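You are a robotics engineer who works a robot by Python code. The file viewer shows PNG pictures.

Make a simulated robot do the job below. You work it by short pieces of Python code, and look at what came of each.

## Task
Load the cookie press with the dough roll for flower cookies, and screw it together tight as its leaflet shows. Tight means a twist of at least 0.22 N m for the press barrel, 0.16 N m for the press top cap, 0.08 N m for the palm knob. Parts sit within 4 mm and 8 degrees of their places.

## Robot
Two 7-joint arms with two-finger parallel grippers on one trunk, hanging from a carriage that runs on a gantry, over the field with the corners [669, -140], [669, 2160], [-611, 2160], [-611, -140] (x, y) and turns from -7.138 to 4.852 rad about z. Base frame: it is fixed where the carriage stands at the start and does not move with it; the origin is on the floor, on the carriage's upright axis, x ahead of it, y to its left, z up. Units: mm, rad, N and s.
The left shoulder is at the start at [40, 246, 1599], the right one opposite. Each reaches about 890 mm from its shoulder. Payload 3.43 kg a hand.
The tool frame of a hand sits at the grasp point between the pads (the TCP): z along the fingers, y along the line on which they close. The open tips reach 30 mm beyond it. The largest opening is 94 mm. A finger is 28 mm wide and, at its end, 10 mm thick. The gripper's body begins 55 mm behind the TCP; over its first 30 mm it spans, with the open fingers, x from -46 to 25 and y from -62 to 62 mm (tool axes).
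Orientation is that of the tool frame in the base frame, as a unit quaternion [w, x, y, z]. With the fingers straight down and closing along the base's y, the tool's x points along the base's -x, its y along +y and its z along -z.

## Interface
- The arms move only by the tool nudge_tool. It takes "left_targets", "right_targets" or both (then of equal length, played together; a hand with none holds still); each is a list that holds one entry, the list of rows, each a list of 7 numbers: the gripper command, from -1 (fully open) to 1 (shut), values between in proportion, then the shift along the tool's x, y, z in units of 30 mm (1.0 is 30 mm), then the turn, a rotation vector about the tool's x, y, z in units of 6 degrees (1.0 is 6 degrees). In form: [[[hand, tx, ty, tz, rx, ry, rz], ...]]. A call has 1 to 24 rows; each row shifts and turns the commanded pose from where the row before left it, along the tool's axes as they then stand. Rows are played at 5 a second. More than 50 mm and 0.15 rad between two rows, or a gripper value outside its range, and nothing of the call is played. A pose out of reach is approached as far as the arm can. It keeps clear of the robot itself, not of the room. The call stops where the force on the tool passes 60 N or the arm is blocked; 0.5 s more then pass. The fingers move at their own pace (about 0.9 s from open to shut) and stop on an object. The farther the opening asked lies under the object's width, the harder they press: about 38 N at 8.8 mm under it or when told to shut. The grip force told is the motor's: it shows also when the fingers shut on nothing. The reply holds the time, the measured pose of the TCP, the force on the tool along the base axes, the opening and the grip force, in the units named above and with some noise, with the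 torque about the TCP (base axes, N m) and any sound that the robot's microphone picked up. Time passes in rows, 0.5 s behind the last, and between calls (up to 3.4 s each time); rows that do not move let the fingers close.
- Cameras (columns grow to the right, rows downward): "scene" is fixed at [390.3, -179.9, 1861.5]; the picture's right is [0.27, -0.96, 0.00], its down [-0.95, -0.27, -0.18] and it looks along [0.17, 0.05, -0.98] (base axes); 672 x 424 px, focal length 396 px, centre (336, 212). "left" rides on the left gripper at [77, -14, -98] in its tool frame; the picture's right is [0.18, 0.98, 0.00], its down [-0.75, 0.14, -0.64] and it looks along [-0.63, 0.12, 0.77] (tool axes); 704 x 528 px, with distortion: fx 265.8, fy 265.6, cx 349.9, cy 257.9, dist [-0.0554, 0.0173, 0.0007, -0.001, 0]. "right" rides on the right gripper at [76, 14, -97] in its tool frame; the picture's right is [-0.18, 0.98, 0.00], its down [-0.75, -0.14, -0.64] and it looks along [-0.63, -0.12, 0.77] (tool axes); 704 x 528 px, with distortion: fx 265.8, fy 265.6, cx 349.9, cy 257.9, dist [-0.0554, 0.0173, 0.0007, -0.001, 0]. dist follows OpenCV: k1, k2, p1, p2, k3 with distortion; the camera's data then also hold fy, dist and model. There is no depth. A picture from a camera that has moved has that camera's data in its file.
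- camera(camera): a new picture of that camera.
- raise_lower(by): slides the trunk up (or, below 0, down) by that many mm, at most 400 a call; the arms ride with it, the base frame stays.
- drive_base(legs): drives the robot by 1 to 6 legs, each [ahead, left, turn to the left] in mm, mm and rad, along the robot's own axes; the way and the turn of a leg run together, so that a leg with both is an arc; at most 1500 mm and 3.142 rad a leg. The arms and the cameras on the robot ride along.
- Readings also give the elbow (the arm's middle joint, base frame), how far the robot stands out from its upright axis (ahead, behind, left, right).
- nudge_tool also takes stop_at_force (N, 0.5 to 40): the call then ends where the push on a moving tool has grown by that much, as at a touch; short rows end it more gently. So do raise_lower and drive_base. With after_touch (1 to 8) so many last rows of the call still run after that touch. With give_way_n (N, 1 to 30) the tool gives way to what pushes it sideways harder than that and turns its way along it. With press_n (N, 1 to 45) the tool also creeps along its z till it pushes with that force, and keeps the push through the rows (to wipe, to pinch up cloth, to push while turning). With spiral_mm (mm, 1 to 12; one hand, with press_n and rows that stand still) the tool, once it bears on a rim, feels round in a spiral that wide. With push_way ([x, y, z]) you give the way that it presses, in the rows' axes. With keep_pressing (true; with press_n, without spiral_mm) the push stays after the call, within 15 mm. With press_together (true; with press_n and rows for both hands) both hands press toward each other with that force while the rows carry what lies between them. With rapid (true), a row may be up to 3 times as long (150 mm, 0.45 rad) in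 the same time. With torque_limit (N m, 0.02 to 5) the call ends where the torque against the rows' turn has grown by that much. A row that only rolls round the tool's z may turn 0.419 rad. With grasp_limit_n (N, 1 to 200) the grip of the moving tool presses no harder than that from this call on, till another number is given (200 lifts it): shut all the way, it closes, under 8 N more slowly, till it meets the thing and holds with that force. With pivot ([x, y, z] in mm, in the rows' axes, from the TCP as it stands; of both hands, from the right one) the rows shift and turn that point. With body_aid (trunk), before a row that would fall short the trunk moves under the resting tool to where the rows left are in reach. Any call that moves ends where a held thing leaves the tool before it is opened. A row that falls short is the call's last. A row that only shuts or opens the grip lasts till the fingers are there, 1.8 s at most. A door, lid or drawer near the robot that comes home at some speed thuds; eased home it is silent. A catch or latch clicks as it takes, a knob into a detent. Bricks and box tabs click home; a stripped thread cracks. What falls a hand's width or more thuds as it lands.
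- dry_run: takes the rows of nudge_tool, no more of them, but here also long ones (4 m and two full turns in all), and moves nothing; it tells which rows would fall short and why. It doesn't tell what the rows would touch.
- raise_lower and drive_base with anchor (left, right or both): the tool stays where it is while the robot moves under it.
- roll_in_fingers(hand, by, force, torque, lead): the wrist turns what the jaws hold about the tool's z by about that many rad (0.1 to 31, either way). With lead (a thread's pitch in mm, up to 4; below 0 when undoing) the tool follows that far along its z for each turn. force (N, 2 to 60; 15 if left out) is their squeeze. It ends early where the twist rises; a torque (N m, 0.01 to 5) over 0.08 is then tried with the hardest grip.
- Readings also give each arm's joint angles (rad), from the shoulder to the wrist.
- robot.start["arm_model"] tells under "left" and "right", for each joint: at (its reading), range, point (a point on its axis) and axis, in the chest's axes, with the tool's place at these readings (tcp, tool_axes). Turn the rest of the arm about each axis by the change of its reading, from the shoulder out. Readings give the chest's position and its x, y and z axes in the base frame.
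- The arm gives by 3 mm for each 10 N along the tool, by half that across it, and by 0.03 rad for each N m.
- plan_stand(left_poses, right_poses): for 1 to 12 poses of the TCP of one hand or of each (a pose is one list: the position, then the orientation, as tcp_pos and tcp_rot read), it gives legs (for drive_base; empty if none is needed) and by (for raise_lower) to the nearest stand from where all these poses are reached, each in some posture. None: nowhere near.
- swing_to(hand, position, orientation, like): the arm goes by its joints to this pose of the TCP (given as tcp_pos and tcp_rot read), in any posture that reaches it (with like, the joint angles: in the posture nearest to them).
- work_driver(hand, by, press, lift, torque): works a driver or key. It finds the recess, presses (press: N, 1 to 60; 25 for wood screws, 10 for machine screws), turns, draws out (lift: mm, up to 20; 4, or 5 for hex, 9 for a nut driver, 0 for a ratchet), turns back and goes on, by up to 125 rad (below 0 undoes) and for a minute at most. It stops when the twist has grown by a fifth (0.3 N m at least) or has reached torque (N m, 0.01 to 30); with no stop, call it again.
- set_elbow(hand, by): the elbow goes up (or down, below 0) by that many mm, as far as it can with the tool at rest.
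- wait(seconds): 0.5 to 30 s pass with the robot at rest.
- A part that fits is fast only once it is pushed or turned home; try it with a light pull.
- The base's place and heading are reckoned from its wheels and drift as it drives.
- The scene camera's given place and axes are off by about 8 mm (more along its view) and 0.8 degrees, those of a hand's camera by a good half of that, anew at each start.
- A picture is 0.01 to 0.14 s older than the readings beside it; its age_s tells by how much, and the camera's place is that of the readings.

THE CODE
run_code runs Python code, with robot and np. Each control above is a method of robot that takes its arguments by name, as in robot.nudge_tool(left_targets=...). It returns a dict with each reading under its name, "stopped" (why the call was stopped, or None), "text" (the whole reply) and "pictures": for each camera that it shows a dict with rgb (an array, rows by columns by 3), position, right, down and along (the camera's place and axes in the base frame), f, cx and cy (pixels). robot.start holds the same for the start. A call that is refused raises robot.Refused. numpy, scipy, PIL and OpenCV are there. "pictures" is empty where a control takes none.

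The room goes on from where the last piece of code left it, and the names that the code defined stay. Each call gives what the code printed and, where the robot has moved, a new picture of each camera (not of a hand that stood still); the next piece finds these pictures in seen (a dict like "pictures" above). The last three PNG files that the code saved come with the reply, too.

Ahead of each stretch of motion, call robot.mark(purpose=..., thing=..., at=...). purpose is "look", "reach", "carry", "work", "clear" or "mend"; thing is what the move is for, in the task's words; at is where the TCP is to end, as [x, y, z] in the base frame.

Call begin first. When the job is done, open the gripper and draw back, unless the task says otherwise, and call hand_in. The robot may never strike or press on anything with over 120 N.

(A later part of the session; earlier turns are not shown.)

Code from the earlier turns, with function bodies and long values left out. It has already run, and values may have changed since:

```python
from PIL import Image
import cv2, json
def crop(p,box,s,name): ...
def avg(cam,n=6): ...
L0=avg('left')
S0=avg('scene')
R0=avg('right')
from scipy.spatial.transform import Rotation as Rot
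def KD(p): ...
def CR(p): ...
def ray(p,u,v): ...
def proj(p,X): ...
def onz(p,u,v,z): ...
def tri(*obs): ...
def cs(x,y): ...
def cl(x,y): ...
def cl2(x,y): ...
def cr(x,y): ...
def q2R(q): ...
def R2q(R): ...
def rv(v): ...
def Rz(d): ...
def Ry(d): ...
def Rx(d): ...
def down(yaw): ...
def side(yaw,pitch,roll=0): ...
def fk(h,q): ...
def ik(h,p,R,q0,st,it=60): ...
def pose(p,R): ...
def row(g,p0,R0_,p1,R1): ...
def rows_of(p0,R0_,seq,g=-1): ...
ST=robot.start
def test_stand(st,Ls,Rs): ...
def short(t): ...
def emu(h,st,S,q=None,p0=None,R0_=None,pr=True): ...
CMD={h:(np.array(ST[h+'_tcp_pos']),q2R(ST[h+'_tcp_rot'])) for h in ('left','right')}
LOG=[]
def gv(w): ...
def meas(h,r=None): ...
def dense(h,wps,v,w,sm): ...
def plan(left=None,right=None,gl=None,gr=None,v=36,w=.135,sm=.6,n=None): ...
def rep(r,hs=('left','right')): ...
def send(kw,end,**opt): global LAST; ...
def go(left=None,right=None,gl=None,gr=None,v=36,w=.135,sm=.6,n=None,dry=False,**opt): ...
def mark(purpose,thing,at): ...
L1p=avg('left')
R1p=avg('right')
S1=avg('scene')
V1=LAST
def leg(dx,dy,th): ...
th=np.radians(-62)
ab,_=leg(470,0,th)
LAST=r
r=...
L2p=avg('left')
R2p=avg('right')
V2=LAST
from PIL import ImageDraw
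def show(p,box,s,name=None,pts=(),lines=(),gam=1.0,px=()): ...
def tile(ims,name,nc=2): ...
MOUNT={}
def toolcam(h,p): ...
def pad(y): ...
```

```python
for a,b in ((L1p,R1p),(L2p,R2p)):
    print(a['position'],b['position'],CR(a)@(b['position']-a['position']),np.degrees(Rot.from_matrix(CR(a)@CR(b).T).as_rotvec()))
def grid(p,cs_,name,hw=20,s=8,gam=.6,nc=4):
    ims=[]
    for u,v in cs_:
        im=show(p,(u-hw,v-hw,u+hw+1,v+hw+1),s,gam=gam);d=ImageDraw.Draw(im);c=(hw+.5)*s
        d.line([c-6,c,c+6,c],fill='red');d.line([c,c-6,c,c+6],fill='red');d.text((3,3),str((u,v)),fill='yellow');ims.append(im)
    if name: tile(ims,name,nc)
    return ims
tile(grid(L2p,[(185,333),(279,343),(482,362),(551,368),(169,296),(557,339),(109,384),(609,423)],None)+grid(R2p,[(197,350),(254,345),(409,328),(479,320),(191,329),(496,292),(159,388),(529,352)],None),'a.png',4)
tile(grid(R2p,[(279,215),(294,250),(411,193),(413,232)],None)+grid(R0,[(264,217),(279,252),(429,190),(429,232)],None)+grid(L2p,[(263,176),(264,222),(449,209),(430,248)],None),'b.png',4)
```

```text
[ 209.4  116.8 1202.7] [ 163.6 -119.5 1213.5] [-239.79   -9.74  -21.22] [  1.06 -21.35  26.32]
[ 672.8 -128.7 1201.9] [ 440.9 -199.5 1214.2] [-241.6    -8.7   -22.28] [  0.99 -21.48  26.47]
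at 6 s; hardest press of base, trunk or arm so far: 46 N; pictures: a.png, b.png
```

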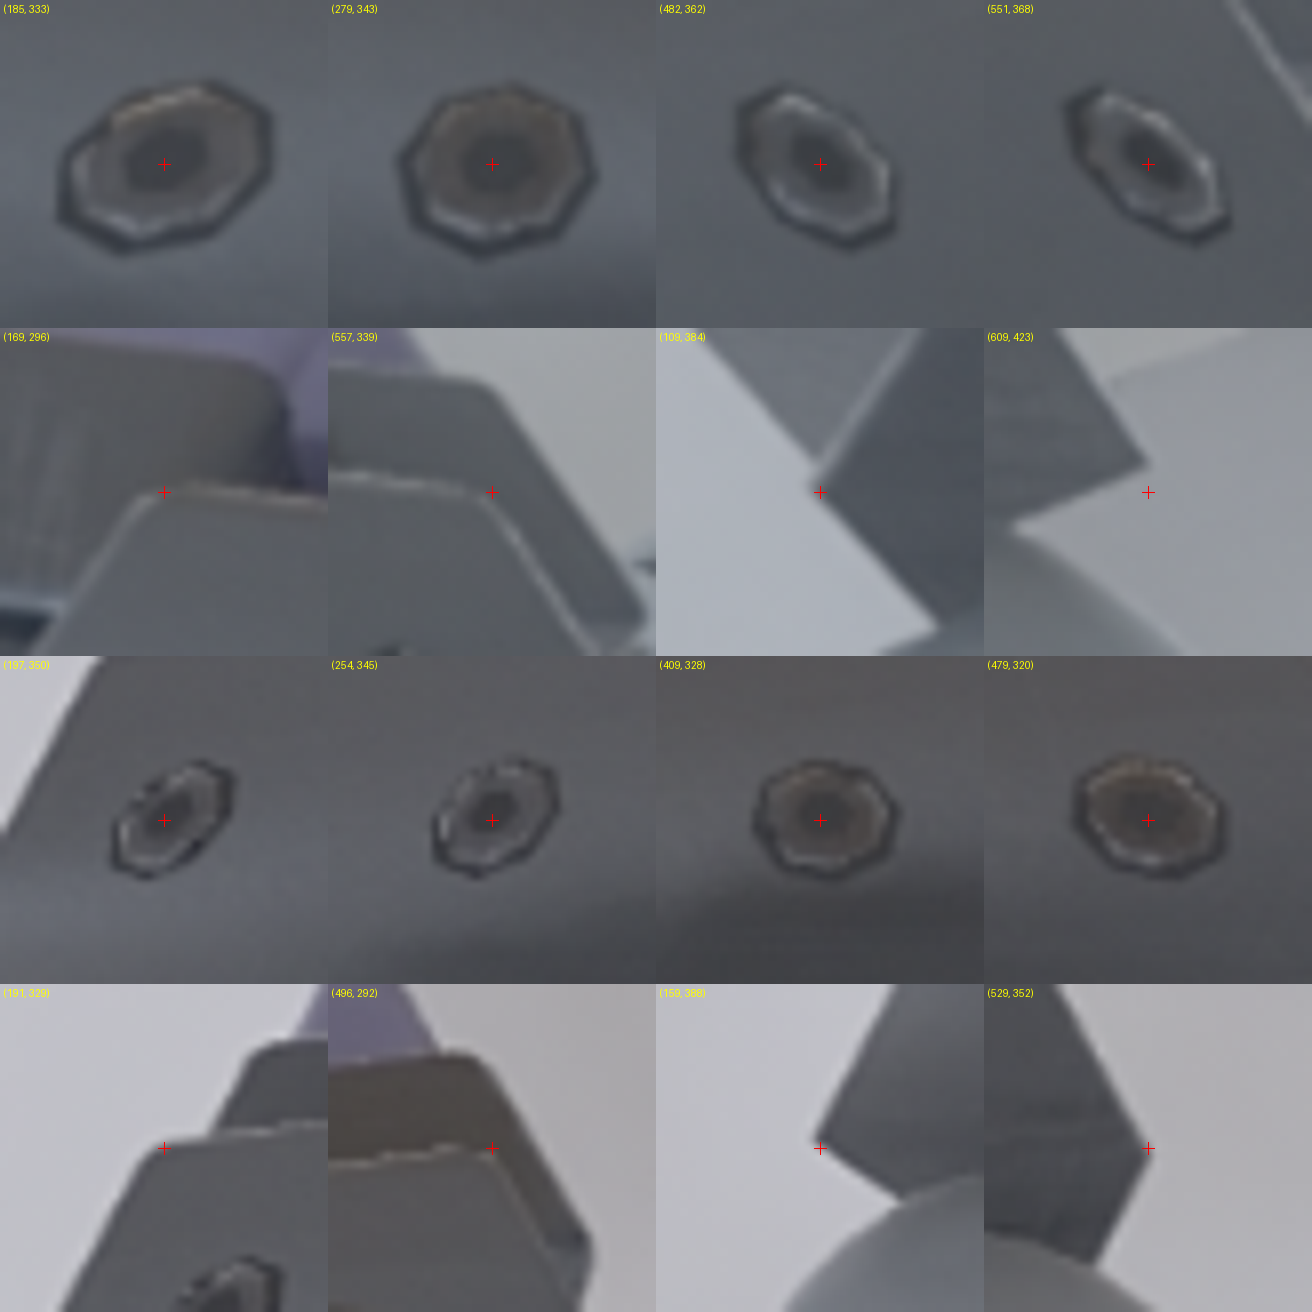

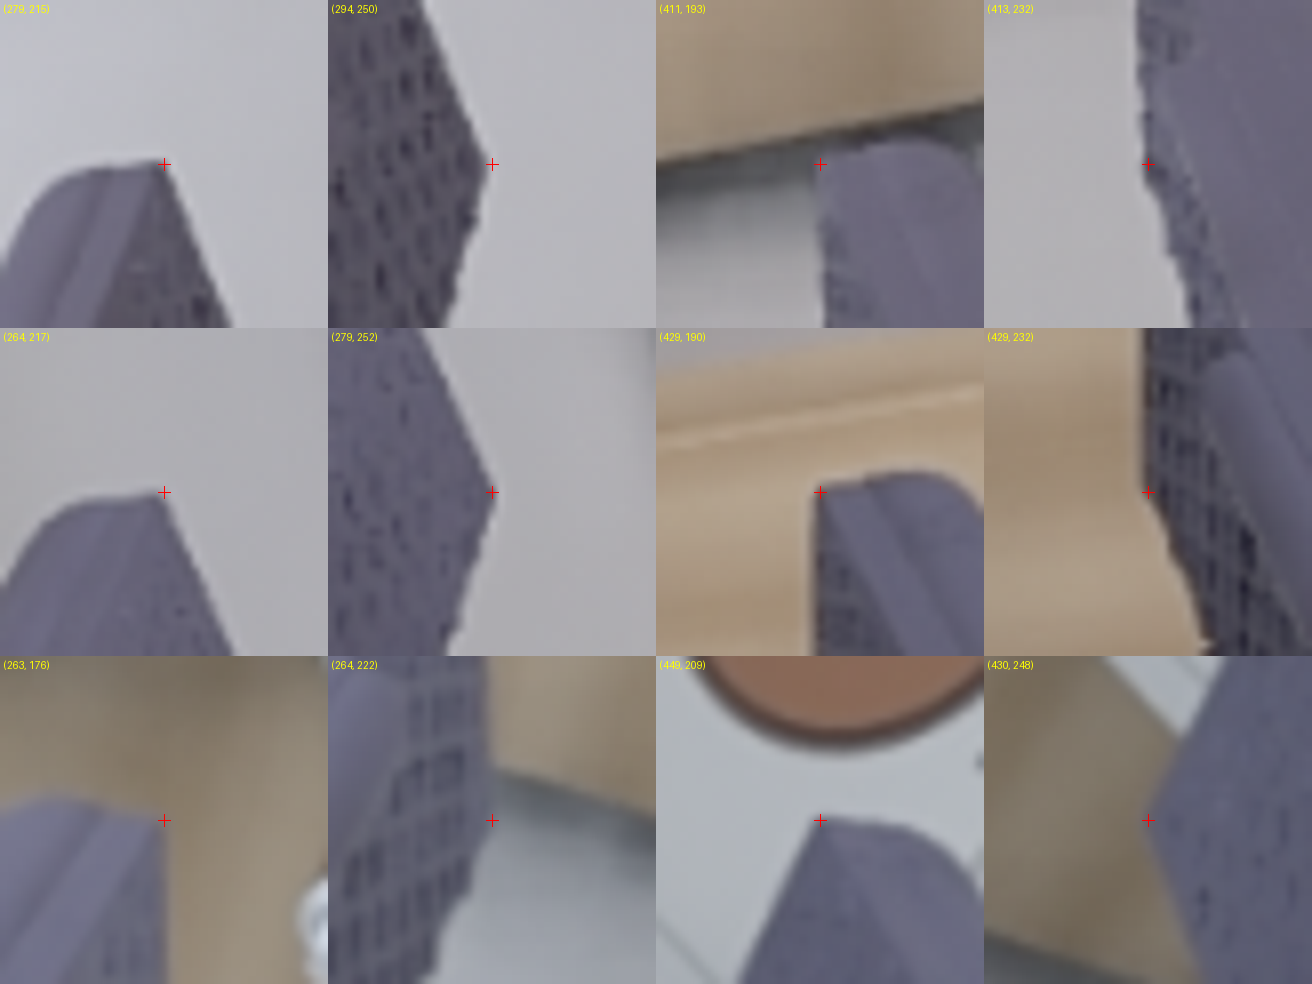

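```python
M0={'left':(np.array([76.6,-14.,-98.3]),MOUNT['left'][1]),'right':(np.array([75.6,14.,-97.4]),MOUNT['right'][1])}
for h in M0:
    ms=[CR(p)@meas(h,v)[1] for p,v in zip((L0,L1p,L2p) if h=='left' else (R0,R1p,R2p),(ST,V1,V2))]
    M0[h]=(M0[h][0],Rot.from_matrix(ms).mean().as_matrix())
# gripper observations: (hand,kind,sign_y,extra,u,v)
GO=[('left','s1',-1,0,185.2,332.5),('left','s2',-1,0,279.3,343.0),('left','s2',1,0,482.3,361.9),('left','s1',1,0,551.6,367.6),
('right','s1',-1,0,197.8,349.8),('right','s2',-1,0,254.3,344.3),('right','s2',1,0,409.6,327.4),('right','s1',1,0,479.3,319.3),
('left','c',-1,0,107.5,383.3),('left','c',1,0,609.5,419.8),('right','c',-1,0,158,387.2),('right','c',1,0,529.6,352.8)]
TIPS=[('right',75,1,-1,279,214.4),('right',75,-1,-1,293.7,250),('right',75,1,1,410.3,192.3),('right',75,-1,1,412.3,232.6),
('right',94,1,-1,263.9,217),('right',94,-1,-1,279.5,252.3),('right',94,1,1,428.2,189.3),('right',94,-1,1,428.2,231),
('left',93.8,1,-1,263,176),('left',93.8,-1,-1,264.2,222),('left',93.8,1,1,448.6,208.5),('left',93.8,-1,1,429.6,248.2)]
class BA:
    def __init__(s): s.v={};s.pri={};s.f={}
    def var(s,k,x,sig=None,mu=None):
        s.v[k]=np.array(x,float)
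        if sig is not None: s.pri[k]=(np.array(x if mu is None else mu,float),np.array(sig,float))
    def solve(s,it=8,verbose=True):
        ks=list(s.v);off=dict(zip(ks,np.r_[0,np.cumsum([len(s.v[k]) for k in ks])]));N=sum(len(s.v[k]) for k in ks)
        for _ in range(it):
            H=np.eye(N)*1e-6;g=np.zeros(N);out={}
            for k,(mu,sg) in s.pri.items():
                i=off[k]+np.arange(len(mu));H[i,i]+=1/sg**2;g[i]+=(s.v[k]-mu)/sg**2
            for nm,(keys,fn) in s.f.items():
                a=[s.v[k].copy() for k in keys];r=fn(*a);J=[];idx=[]
                for j,k in enumerate(keys):
                    for m in range(len(a[j])):
                        a[j][m]+=1e-3;J.append((fn(*a)-r)/1e-3);a[j][m]-=1e-3;idx.append(off[k]+m)
                J=np.array(J).T;w=1/np.maximum(1,np.abs(r)/2)
                H[np.ix_(idx,idx)]+=J.T@(J*w[:,None]);g[idx]+=J.T@(w*r);out[nm]=np.linalg.norm(r)
            dx=-np.linalg.solve(H,g)
            for k in ks: s.v[k]+=dx[off[k]:off[k]+len(s.v[k])]
            if np.abs(dx).max()<.01:break
        s.C=np.linalg.inv(H);s.off=off;sd=np.sqrt(np.diag(s.C));s.sd={k:sd[off[k]:off[k]+len(s.v[k])] for k in ks}
        if verbose: print('big',{k:round(float(v),1) for k,v in out.items() if v>3})
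    def pr(s,*ks):
        for k in ks: print(k,s.v[k],'+-',s.sd[k])
B=BA()
for h in M0: B.var('m'+h,np.zeros(6),[7,7,7,.7,.7,.7])
B.var('mscene',np.zeros(6),[10,10,20,1,1,1]);B.var('drift',np.zeros(3),[5,5,.5]);B.var('nodrift',np.zeros(3),[1e-3]*3)
B.var('s1',[15,45,-45]);B.var('s2',[15,22,-45]);B.var('c',[15,52,-60]);B.var('tip',[14,30,0],[1.5,.4,.3])
INT={'left':L0,'right':R0,'scene':S0}
def pj(h,Xc):
    p=INT[h];x=Xc[...,0]/Xc[...,2];y=Xc[...,1]/Xc[...,2];k1,k2,p1,p2,k3=p.get('dist',np.zeros(5));r2=x*x+y*y;f=1+k1*r2+k2*r2*r2
    return np.stack([p['f']*(x*f+2*p1*x*y+p2*(r2+2*x*x))+p['cx'],p.get('fy',p['f'])*(y*f+p1*(r2+2*y*y)+2*p2*x*y)+p['cy']],-1)
def mount(h,m): return M0[h][0]+m[:3],M0[h][1]@rv(np.radians(m[3:])).T
def pjt(h,m,X): c,C=mount(h,m);return pj(h,(X-c)@C.T)
for i,(h,k,sy,_,u,v) in enumerate(GO):
    B.f['g%d'%i]=(['m'+h,k],lambda m,X,h=h,sy=sy,u=u,v=v:(pjt(h,m,X*[1,sy,1])-[u,v])/.4)
def addtip(h,w,sx,sy,u,v):
    B.f['t%s%d%d%d'%(h,w,sx,sy)]=(['m'+h,'tip'],lambda m,T:(pjt(h,m,np.array([sx*T[0],sy*(w/2+T[2]),T[1]]))-[u,v])/np.array([.4,.4 if sx>0 else 1]))
for t in TIPS: addtip(*t)
B.solve(20);B.pr('mleft','mright','s1','s2','c','tip')
```

```text
big {}
mleft [-5.93 -2.25  7.8  -0.13 -0.1  -0.03] +- [1.   0.36 0.98 0.08 0.43 0.14]
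mright [ 7.27  2.1  -5.41 -0.23  0.08 -0.13] +- [1.11 0.38 1.09 0.09 0.43 0.13]
s1 [ 24.45  38.28 -62.66] +- [0.89 0.46 0.79]
s2 [ 24.51  21.02 -62.68] +- [0.96 0.29 0.82]
c [ 23.73  45.8  -72.52] +- [0.91 0.5  0.8 ]
tip [13.36 29.99 -0.07] +- [0.16 0.4  0.27]
at 6 s; hardest press of base, trunk or arm so far: 46 N; pictures: none, as the robot has not moved
```

```python
VW={}
def campose2tool(h,p):
    R=CR(p).T@M0[h][1];R=Rot.from_matrix(R).as_matrix();return np.array(p['position'])-R@M0[h][0],R
def addview(n,h,p,rs=(),drift='nodrift'):
    if h=='scene': VW[n]=dict(h=h,p=p,drift='nodrift');B.var('v'+n,np.zeros(6),[1e-3]*6);return
    L=[campose2tool(h,p)]+[meas(h,r) for r in rs]
    t=np.mean([a[0] for a in L],0);R=Rot.from_matrix([a[1] for a in L]).mean().as_matrix()
    VW[n]=dict(h=h,p=p,t=t,R=R,drift=drift);k=len(L)**-.5
    B.var('v'+n,np.zeros(6),[.9*k]*3+[.12*k]*3)
def vtool(n,dv=None,dr=None):
    V=VW[n];dv=B.v['v'+n] if dv is None else dv;dr=B.v[V['drift']] if dr is None else dr
    Rd=Rz(dr[2]);c=np.array([470.,0,0]);return Rd@(V['t']+dv[:3]-c)+c+[dr[0],dr[1],0],Rd@rv(np.radians(dv[3:]))@V['R']
def vcam(n,m,dv,dr):
    V=VW[n];h=V['h']
    if h=='scene': return V['p']['position']+m[:3],CR(V['p'])@rv(np.radians(m[3:])).T
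    t,R=vtool(n,dv,dr);c,C=mount(h,m);return t+R@c,C@R.T
def vkeys(n): return ['m'+VW[n]['h'],'v'+n,VW[n]['drift']]
def V(n):
    c,C=vcam(n,*[B.v[k] for k in vkeys(n)]);q=dict(VW[n]['p']);q['position']=c;q['right'],q['down'],q['along']=C;return q
def addpt(k,obs,sig=.5):
    if k not in B.v: B.var(k,tri(*[(V(n),u,v) for n,u,v in obs])[0])
    for n,u,v in obs:
        def fn(m,dv,dr,X,n=n,u=u,v=v):
            c,C=vcam(n,m,dv,dr);return (pj(VW[n]['h'],C@(X[:3]-c))-[u,v])/sig
        B.f[k+'@'+n]=(vkeys(n)+[k],fn)
def Z(n,box,s,x,y): return (n,box[0]+x/s-.5,box[1]+y/s-.5)
addview('S','scene',S1);addview('L0','left',L0,[ST],'drift');addview('R0','right',R0,[ST],'drift');addview('L1','left',L1p,[V1],'drift');addview('R1','right',R1p,[V1],'drift')
addview('L2','left',L2p,[V2]);addview('R2','right',R2p,[V2])
zs=lambda x,y:Z('S',(230,120),6,x,y);zl=lambda x,y:Z('L0',(100,30),4.5,x,y);zr=lambda x,y:Z('R0',(340,180),5,x,y)
zl2=lambda x,y:Z('L2',(180,0),5,x,y);zr2=lambda x,y:Z('R2',(410,10),5,x,y)
addpt('rodtop',[zs(1011,380),zl(126,990),zl2(524,971),zr2(1050,400)])
addpt('leafc',[zs(1084,144),zl2(1103,1006),zr2(1314,254)])
B.solve();B.pr('mleft','mright','mscene','drift','rodtop','leafc')
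ims=[]
for n in ('S','R0','L1','R1','L2','R2'):
    uv=proj(V(n),[371,-370,857])[0];ims+=grid(V(n),[tuple(int(round(x)) for x in uv)],None)
for n in ('S','L0','R0','L1','R1'):
    uv=proj(V(n),[475,42,878])[0];ims+=grid(V(n),[tuple(int(round(x)) for x in uv)],None)
tile(ims,'a.png',4)
```

```text
big {}
mleft [-5.88 -2.29  7.85 -0.14 -0.13 -0.05] +- [0.91 0.34 0.93 0.07 0.36 0.13]
mright [ 7.33  2.13 -5.36 -0.22  0.05 -0.12] +- [1.01 0.35 1.03 0.08 0.37 0.12]
mscene [ 4.38 -1.2  -1.35 -0.21 -0.18 -0.1 ] +- [ 6.83  7.68 17.51  0.58  0.53  0.73]
drift [ 0.24 -1.11 -0.03] +- [3.06 2.28 0.45]
rodtop [ 656.35 -260.58  971.96] +- [0.8  1.31 1.85]
leafc [ 804.47 -276.21  853.18] +- [2.3  2.23 3.62]
at 6 s; hardest press of base, trunk or arm so far: 46 N; pictures: a.png
```

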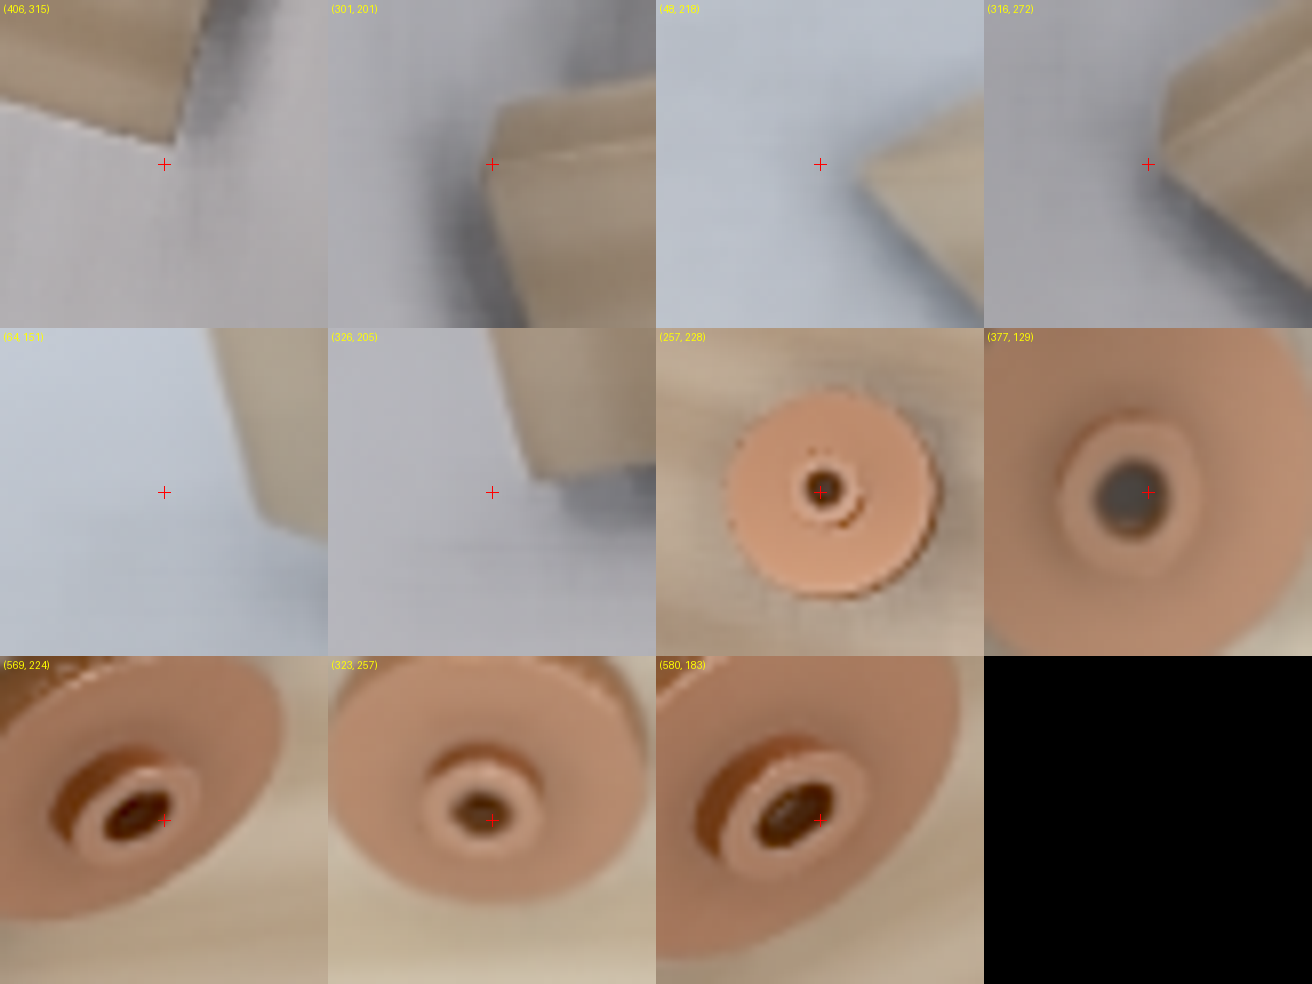

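```python
addpt('tcorner',[('S',407.3,312.7),('R0',299.7,201.7),('L1',52.3,219.5),('R1',317.3,271.8),('L2',76,154.2),('R2',331.2,203.7)],.7)
addpt('caphole',[('S',257.4,227.5),('L0',374.9,129.9),('R0',565.7,223.3),('L1',321.8,256.1),('R1',576.7,182.4)],.3)
addpt('screwR',[zs(707,284),zl2(982,248)])
addpt('screwL',[zs(270,158),Z('L0',(230,220),9,1168,297),Z('R1',(470,230),5,1170-461,1300-1160)])
B.solve();B.pr('mleft','mright','mscene','drift','rodtop','leafc','tcorner','caphole','screwR','screwL')
from scipy.ndimage import map_coordinates
def circ(c,r,E=np.eye(3),a=None):
    a=np.linspace(0,2*np.pi,73) if a is None else a
    return np.array(c[:3])+r*(np.outer(np.cos(a),E[:,0])+np.outer(np.sin(a),E[:,1]))
def edges(p,c,r,E=np.eye(3),rng=None,win=2.,thr=3,n=72,sign=0):
    # rng: degrees relative to the direction towards the camera
    d=E.T@(p['position']-np.array(c[:3]));a0=np.arctan2(d[1],d[0])
    a=a0+np.radians(np.arange(0,360,360/n) if rng is None else np.concatenate([np.arange(x,y,360/n) for x,y in rng]))
    U=proj(p,circ(c,r,E,a));T=proj(p,circ(c,r,E,a+.01))-U;T/=np.linalg.norm(T,axis=1)[:,None];N=np.c_[T[:,1],-T[:,0]]
    N*=np.sign(np.sum(N*(U-proj(p,c[:3])),1))[:,None]
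    s=np.arange(-win,win+.01,.1);out=[];im=cv2.GaussianBlur(np.asarray(p['rgb'],np.float32),(0,0),.5)
    Q=U[:,None]+N[:,None]*s[None,:,None]
    f=lambda Q:np.stack([map_coordinates(im[...,k],[Q[...,1],Q[...,0]],order=3,mode='nearest') for k in range(3)],-1)
    D=f(Q+.4*N[:,None])-f(Q-.4*N[:,None]);g=np.linalg.norm(D,axis=-1) if not sign else sign*D.sum(-1)/1.7
    for i in range(len(a)):
        j=g[i].argmax()
        if 0<j<len(s)-1 and g[i,j]>thr and 2<Q[i,j,0]<im.shape[1]-3 and 2<Q[i,j,1]<im.shape[0]-3: out.append(Q[i,j])
    return np.array(out).reshape(-1,2)
def unp(h,U):
    K,D=KD(INT[h]);xy=cv2.undistortPointsIter(np.array(U,float).reshape(-1,1,2),K,D,None,None,(3,100,1e-9))[:,0];return np.c_[xy,np.ones(len(xy))]
def cres(c,C,d,X,E,f):
    D=d@C@E;o=E.T@(c-X[:3]);t=-o[2]/D[:,2];Q=o[:2]+D[:,:2]*t[:,None];rr=np.linalg.norm(Q,axis=1);nn=Q/rr[:,None]
    g=np.c_[nn,-(nn*D[:,:2]).sum(1)/D[:,2]]@E.T@C.T
    return (rr-X[3])/(np.linalg.norm(g[:,:2],axis=1)*t/f)
def addcirc(k,n,U=None,E=np.eye(3),sig=.4,**kw):
    X=B.v[k]
    if U is None: U=edges(V(n),X,X[3],E,**kw)
    if len(U)<3: print('few',k,n);return U
    h=VW[n]['h'];d=unp(h,U);sg=sig*max(1,(len(U)/12)**.5)
    B.f[k+'@'+n]=(vkeys(n)+[k],lambda m,dv,dr,X:cres(*vcam(n,m,dv,dr),d,X,E,INT[h]['f'])/sg);return U
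def around(n,X,hw,s,**kw):
    p=V(n) if isinstance(n,str) else n;u,v=proj(p,X[:3])[0].round().astype(int);return show(p,(u-hw,v-hw,u+hw,v+hw),s,**kw)
def T3(*o): return tri(*[(V(n),u,v) for n,u,v in o])
print(T3(zs(915,648),zl(228,558),zr(227,530),zl2(203,627),zr2(265,428)))
print(T3(zs(968,446),zl(320,798),zl2(610,758),zr2(650,335)))
print(T3(zs(1014,246),zl2(943,900),zr2(1138,218)))
print(T3(zs(537,840),zl(565,195)))
print(T3(zs(536,465),Z('R1',(470,230),5,1170-830,1300-900)))
```

```text
big {}
mleft [-5.86 -2.45  7.83 -0.17 -0.13 -0.1 ] +- [0.7  0.25 0.83 0.05 0.23 0.09]
mright [ 7.44  2.28 -5.39 -0.19  0.01 -0.08] +- [0.8  0.26 0.9  0.06 0.23 0.08]
mscene [ 5.2   0.32 -5.86 -0.36 -0.19  0.02] +- [6.52 6.6  3.98 0.38 0.37 0.23]
drift [ 0.24 -1.05 -0.06] +- [2.02 1.23 0.23]
rodtop [ 656.34 -260.58  971.95] +- [0.73 0.96 1.58]
leafc [ 804.51 -276.32  852.92] +- [1.78 1.45 2.78]
tcorner [ 377.29 -374.88  848.25] +- [1.06 1.46 2.15]
caphole [477.56  40.67 871.96] +- [1.71 1.26 1.77]
screwR [ 698.15 -131.63  847.04] +- [1.23 1.16 8.28]
screwL [697.6   67.78 855.33] +- [2.43 1.66 3.17]
(array([ 562.44, -259.93,  873.25]), [np.float64(0.7), np.float64(0.7), np.float64(2.1), np.float64(0.8), np.float64(0.9)])
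(array([ 655.6 , -259.83,  859.19]), [np.float64(0.4), np.float64(0.5), np.float64(0.6), np.float64(0.2)])
(array([ 743.24, -256.03,  875.13]), [np.float64(0.8), np.float64(0.7), np.float64(0.2)])
(array([ 440.98, -131.79,  912.97]), [np.float64(0.1), np.float64(0.1)])
(array([575.03, -93.49, 967.44]), [np.float64(0.8), np.float64(0.8)])
at 6 s; hardest press of base, trunk or arm so far: 46 N; pictures: none, as the robot has not moved
```

```python
B.var('ringO',[562.4,-260,873,36.]);B.var('ringI',[562.4,-260,873,29.5]);B.var('ringH',[562.4,-260,860,23])
def ringshow(ns,name,px={}):
    ims=[]
    for n in ns:
        p=V(n);hw=int(np.ptp(proj(p,circ(B.v['ringO'],48)),axis=0).max()/2)+1
        ims.append(around(n,B.v['ringH'],hw,330/hw,gam=.7,lines=[circ(B.v[k],B.v[k][3]) for k in ('ringO','ringI','ringH')],px=px.get(n,())))
    tile(ims,name)
ringshow(['L2','R2','L0','R0'],'a.png')
```

```text
at 6 s; hardest press of base, trunk or arm so far: 46 N; pictures: a.png
```

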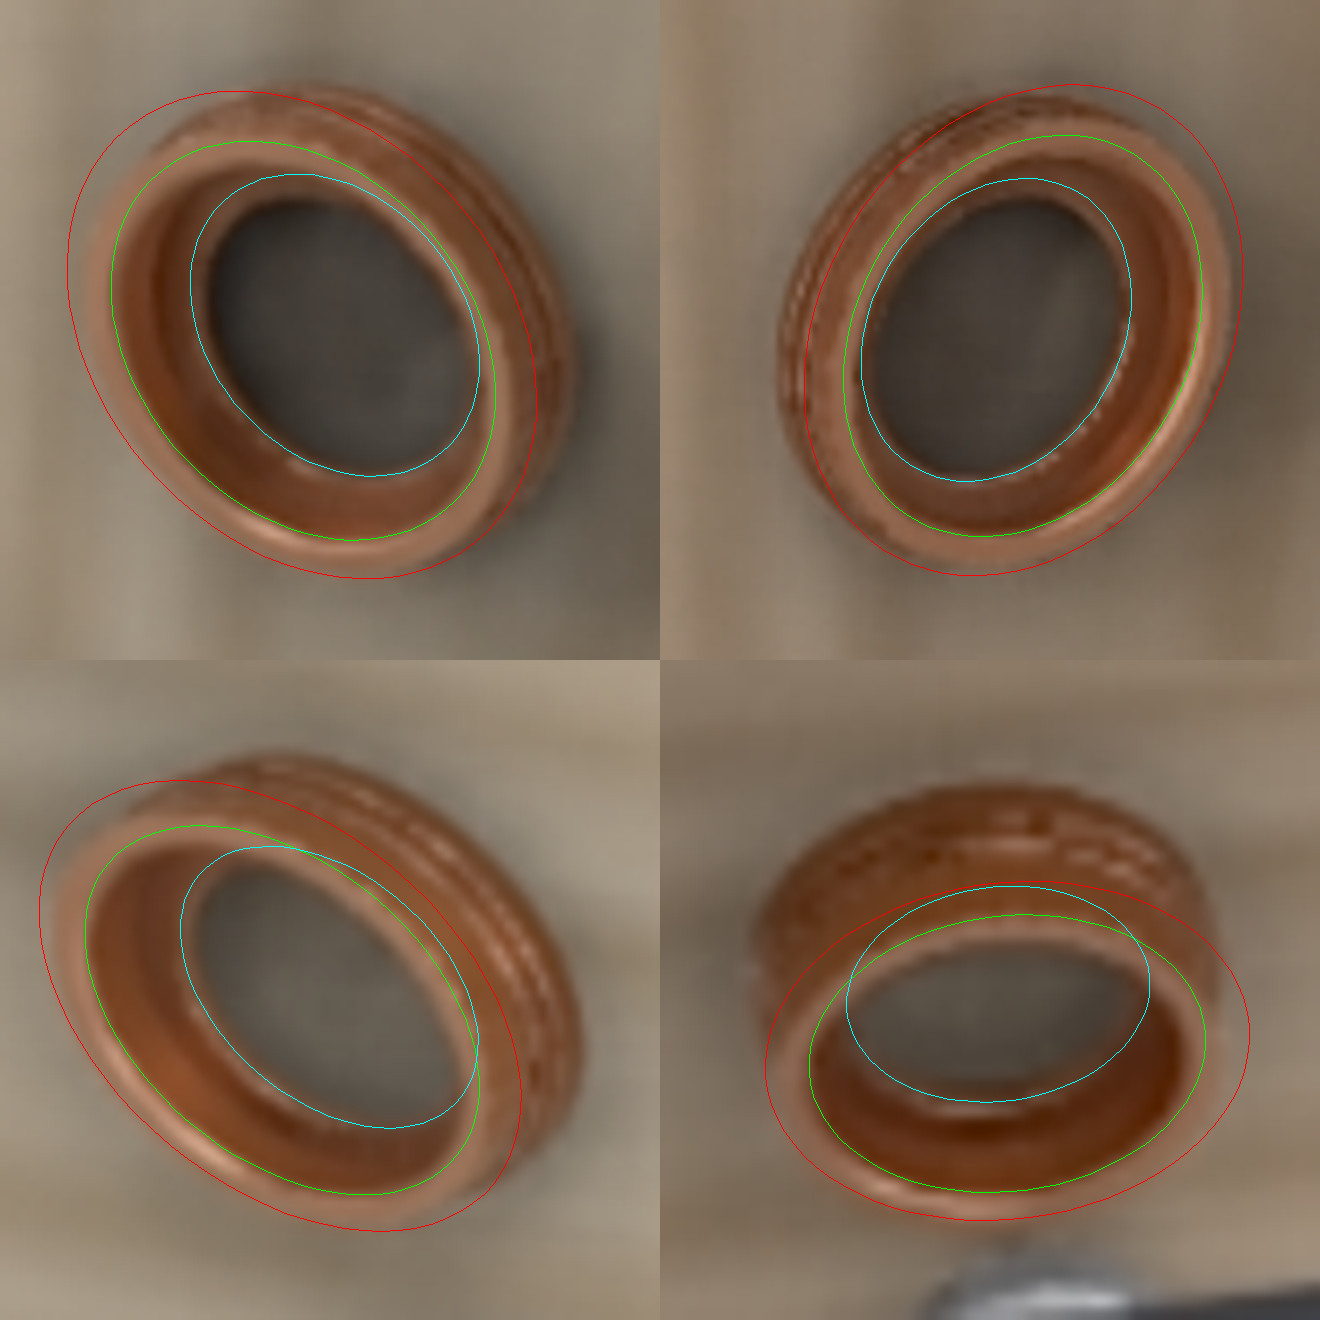

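```python
B.v['ringO']=np.array([562.4,-260.7,874.5,33.5]);B.v['ringI']=np.array([562.4,-260.7,874.5,28.]);B.v['ringH']=np.array([562.4,-260.7,859,21.5])
for it in range(2):
    px={}
    for n in ['L2','R2','L0','R0']:
        px[n]=[addcirc('ringO',n,sign=-1,win=1.5),addcirc('ringI',n,sign=1,win=1.5),addcirc('ringH',n,rng=[(90,270)],win=1.5)]
    B.solve()
B.pr('ringO','ringI','ringH');ringshow(['L2','R2','L0','R0'],'a.png',px)
print(T3(zs(660,185),Z('L0',(230,220),9,315,428)),T3(zs(328,93),Z('L0',(230,220),9,1030,528)))
EX=np.array([[0,0,1.],[1,0,0],[0,1,0]])
c=[717,-101,879]
tile([around(n,np.array(c),hw,330/hw,gam=.7,lines=[circ(c,26.5,EX)]) for n,hw in (('L2',50),('L0',30),('S',22))],'b.png')
```

```text
big {'ringO@L2': 4.3, 'ringI@L2': 3.8, 'ringO@R2': 5.1, 'ringO@L0': 5.5, 'ringH@R0': 4.9}
big {'ringO@L2': 3.2, 'ringI@L2': 3.7, 'ringO@R2': 4.1, 'ringO@L0': 4.9, 'ringH@L0': 3.6, 'ringO@R0': 3.6, 'ringH@R0': 4.5}
ringO [ 562.55 -261.24  874.33   32.6 ] +- [0.57 0.89 1.51 0.12]
ringI [ 562.38 -261.19  873.93   28.18] +- [0.58 0.9  1.51 0.11]
ringH [ 562.99 -260.96  860.82   21.31] +- [0.59 0.91 1.6  0.16]
(array([ 719.55, -100.54,  900.46]), [np.float64(3.9), np.float64(3.9)]) (array([715.31,  41.34, 907.95]), [np.float64(0.9), np.float64(0.9)])
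at 6 s; hardest press of base, trunk or arm so far: 46 N; pictures: a.png, b.png
```

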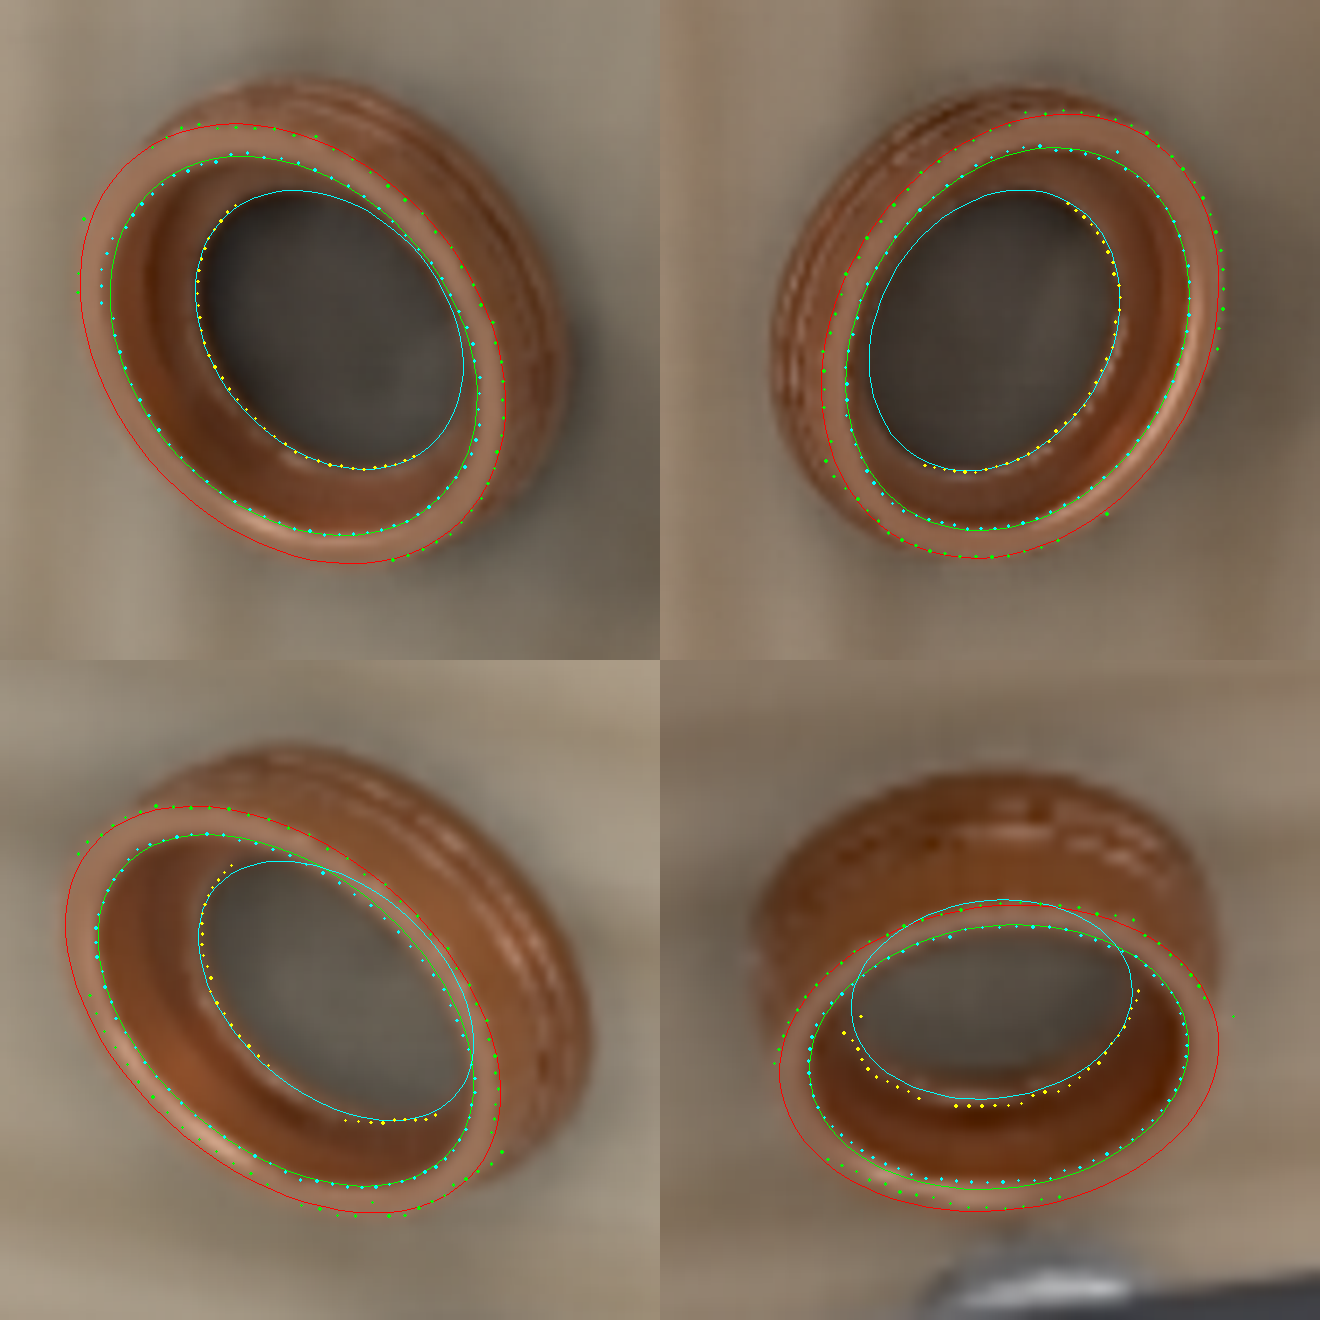

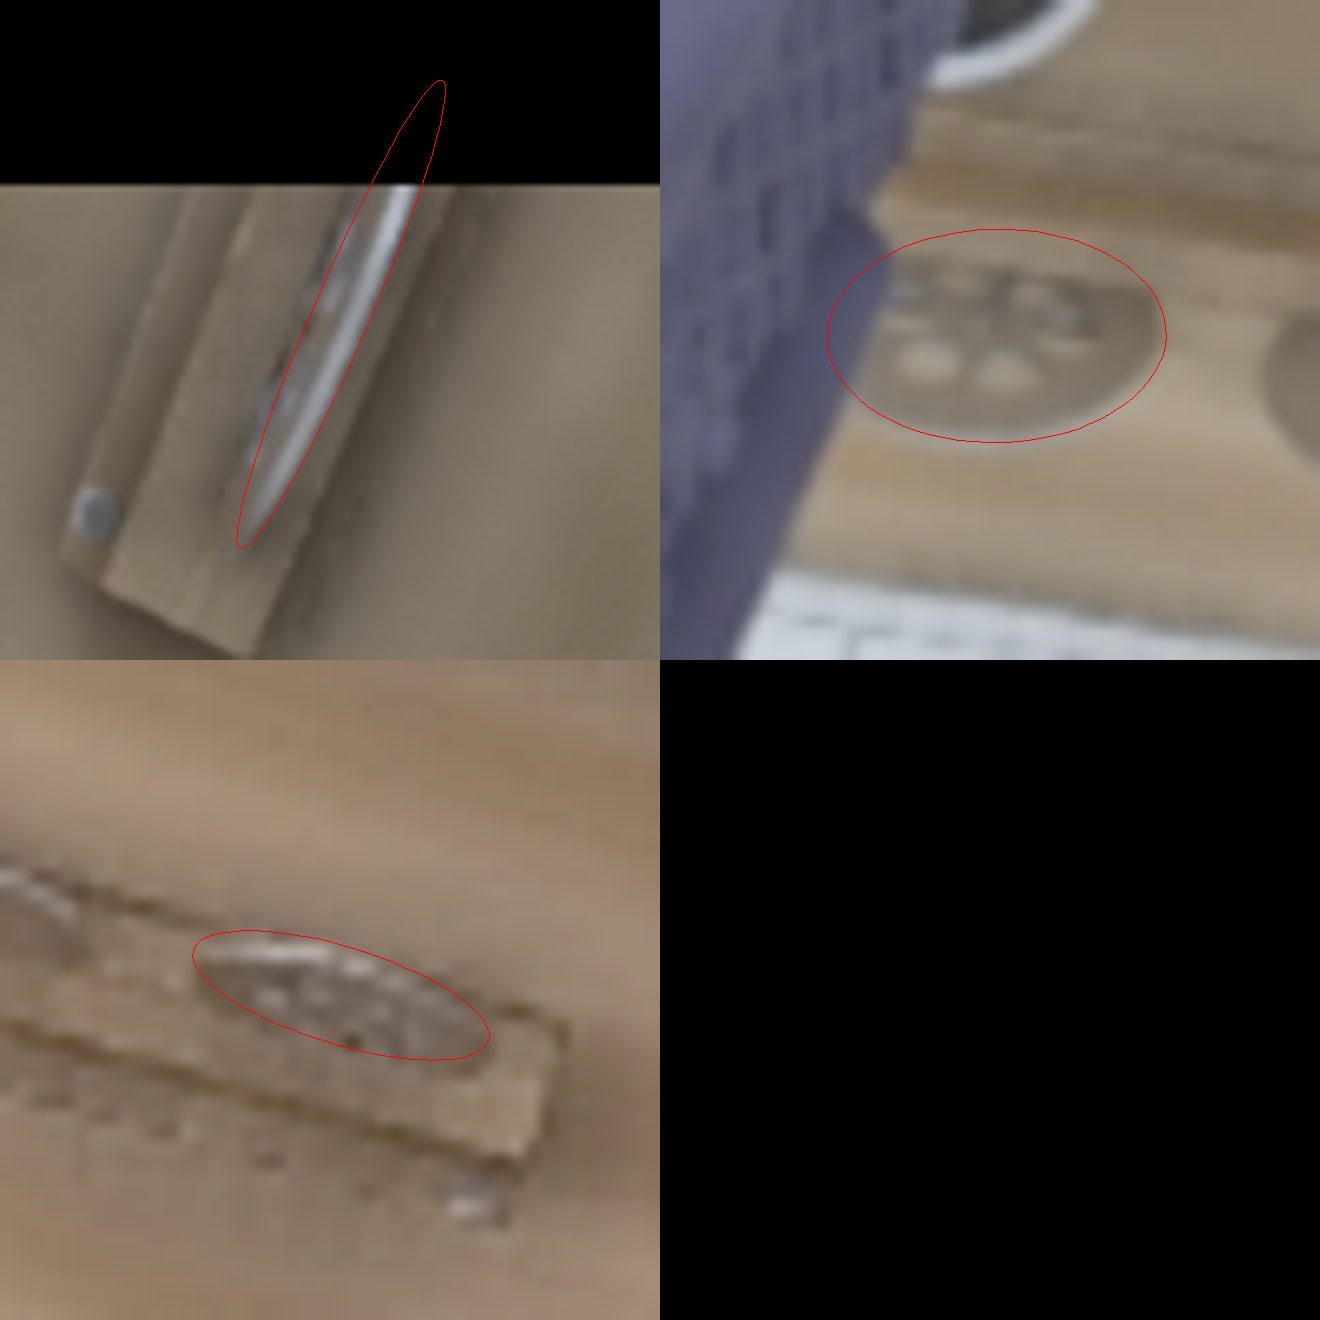

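```python
for n in ('L0','R0'):
    for k in ('ringO','ringH'): B.f.pop(k+'@'+n)
STN=(470.4,0.0,-62.1,1599)
def clear(kw):
    ok=True
    for h in ('left','right'):
        if h+'_targets' not in kw: continue
        p,R=CMD[h];q=np.array(LAST[h+'_joint angles']);ym=0;lm=1e9
        for x in kw[h+'_targets'][0]:
            p=p+R@np.array(x[1:4])*30;R=R@rv(np.radians(np.array(x[4:])*6));q,e,pts=ik(h,p,R,q,STN)
            cam=p+R@M0[h][0]
            ym=min(ym,pts[3][1]-85,pts[4][1]-60,pts[5][1]-60,cam[1]-30)
            for X,rad in ((pts[3],75),(pts[4],60),(pts[5],60),(cam,30),(p+R@[0,62,-60],5),(p+R@[0,-62,-60],5)):
                a=np.array([805,850.]);b=np.array([945,1125.]);t=np.clip((X[[0,2]]-a)@(b-a)/((b-a)@(b-a)),0,1);lm=min(lm,np.linalg.norm(X[[0,2]]-a-t*(b-a))-rad,1005-X[0]-rad)
        print(' pred',h,q,'elbow',pts[3].round(),'wall gap',round(ym+385),'leaflet gap',round(lm));ok&=(ym>-378 and lm>5)
    return ok
def go(left=None,right=None,gl=None,gr=None,v=36,w=.135,sm=.6,n=None,dry=False,force=False,**opt):
    kw,end,n=plan(left,right,gl,gr,v,w,sm,n)
    assert n<=24,n
    t=robot.dry_run(**kw)['text'];ok=clear(kw)
    if dry: print(n,short(t));return
    if ('short' in t or not ok) and not force: raise RuntimeError('not played: '+t)
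    return send(kw,end,**opt)
def snap(n,h,extra=()):
    p=avg(h,5);addview(n,h,p,[LAST]+list(extra));return p
CMD['left']=vtool('L2');CMD['right']=vtool('R2')
mark('reach','flower disc',(715.5,-102,962))
r=go(left=[((715.5,-102,962),down(-90))],gl=gv(30))
snap('L3','left')
show(V('L3'),(250,40,450,300),5,'a.png',gam=.7,lines=[circ([715.5,-102,881],27,EX)])
print(VW['L3']['t'],campose2tool('left',r['pictures']['left'])[0],campose2tool('left',VW['L3']['p'])[0])
```

```text
pred left [-0.51  0.22 -0.38  1.81  0.01 -1.25 -0.06] elbow [ 698.  231. 1294.] wall gap 131 leaflet gap 98
t 8.0 stopped: None {"left joints allow a turn about the tool's z of": [5.411, -1.571], 'hardest press of base, trunk or arm so far': '46 N', 'stops so far': 1}
left [ 717.4 -102.1  963.2] err [ 1.9 -0.1  1.2] [ 0.08 -0.24  0.24] F [-0.3, -0.3, -0.3] M [0.01, 0.01, -0.01] open 30.0 0.1 
   q [-0.51, 0.223, -0.38, 1.808, 0.016, -1.255, -0.056] elbow [699.1, 229.2, 1293.9]
Traceback (most recent call last):
  File "code24", line 32, in <module>
    print(VW['L3']['t'],campose2tool('left',r['pictures']['left'])[0],campose2tool('left',VW['L3']['p'])[0])
                                            ~~~~~~~~~~~~~^^^^^^^^
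KeyError: 'left'
at 8 s; hardest press of base, trunk or arm so far: 46 N; pictures: scene, left, a.png
```

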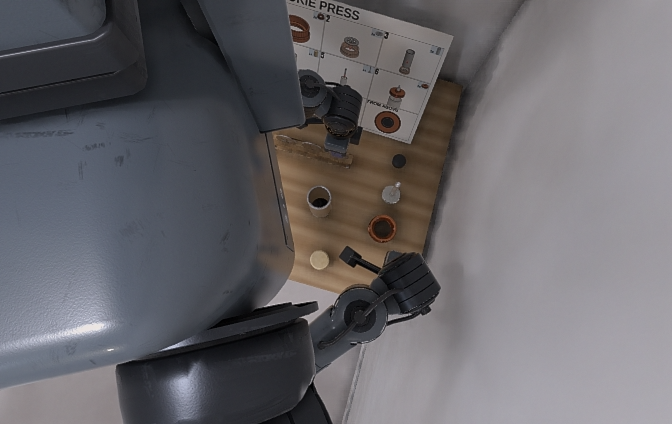

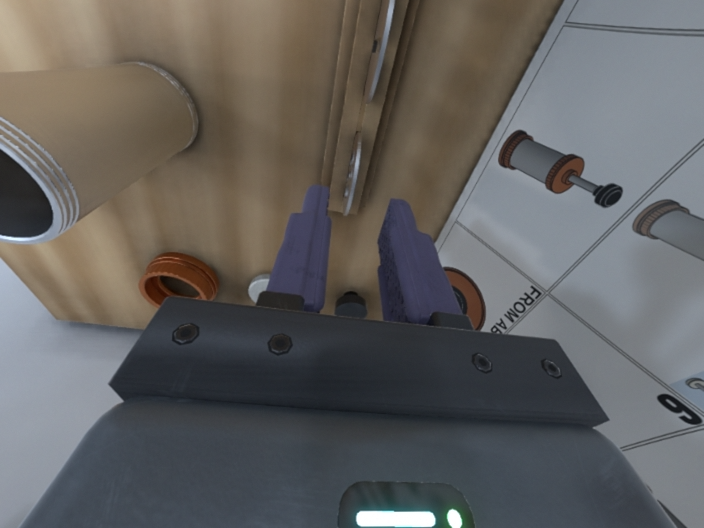

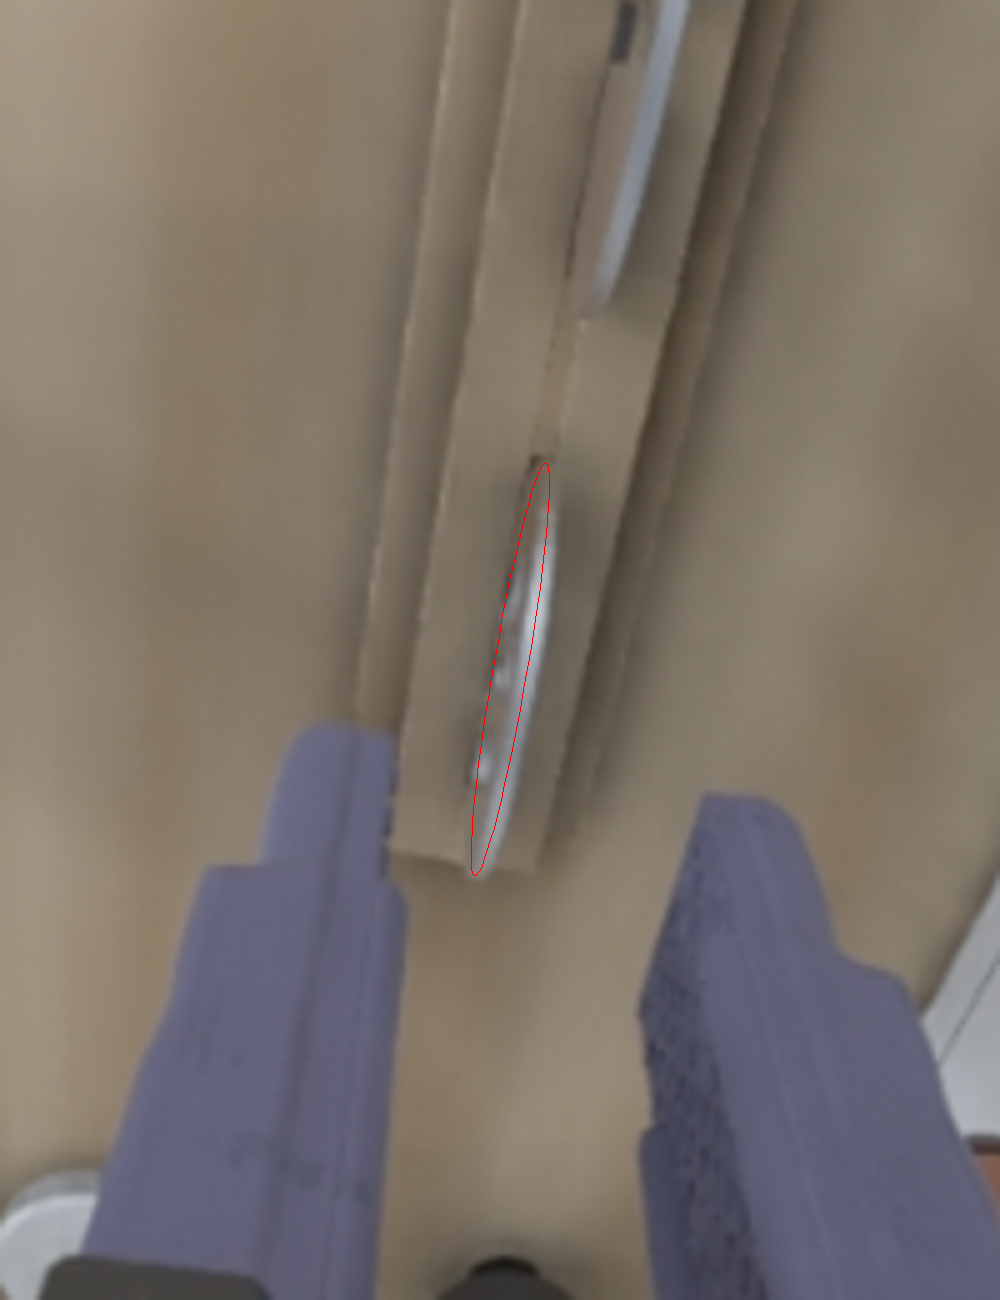

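```python
print(VW['L3']['t'],campose2tool('left',seen['left'])[0],campose2tool('left',VW['L3']['p'])[0])
z3=lambda x,y:Z('L3',(250,40),5,x,y)
addtip('left',30,1,1,*z3(703,793)[1:]);addtip('left',30,-1,1,*z3(639,1008)[1:]);addtip('left',30,1,-1,*z3(399,735)[1:])
addpt('rackc1',[z3(390,847),zl2(990,300)]);addpt('rackc2',[z3(534,873),zl2(1101,360)])
addcirc('ringI','L3',sign=1,win=1.5,rng=[(-100,100)])
B.solve();B.pr('rackc1','rackc2','mleft');print(vtool('L3')[0])
B.var('barI',[575,-93.5,967,24.5]);B.var('barB',[575,-93.5,851,27])
ln=[circ(B.v['barI'],24.5),circ(B.v['barI'],27),circ(B.v['barB'],27)]
show(V('L3'),(0,40,240,320),5,'a.png',gam=.7,lines=ln)
tile([around(n,np.array([575,-93.5,925]),hw,330/hw,gam=.7,lines=ln) for n,hw in (('R1',48),('L0',48),('S',22))],'b.png')
```

```text
[ 717.11 -102.19  962.96] [ 716.82 -102.28  962.71] [ 716.82 -102.28  962.71]
big {'ringI@L2': 3.6, 'ringO@R2': 3.1}
rackc1 [ 702.82 -138.28  867.6 ] +- [0.58 0.86 1.67]
rackc2 [ 727.13 -138.8   867.56] +- [0.64 0.87 1.71]
mleft [-5.12 -2.65  6.71 -0.18 -0.16 -0.1 ] +- [0.45 0.21 0.64 0.05 0.16 0.08]
[ 716.63 -102.11  962.68]
at 8 s; hardest press of base, trunk or arm so far: 46 N; pictures: a.png, b.png
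```

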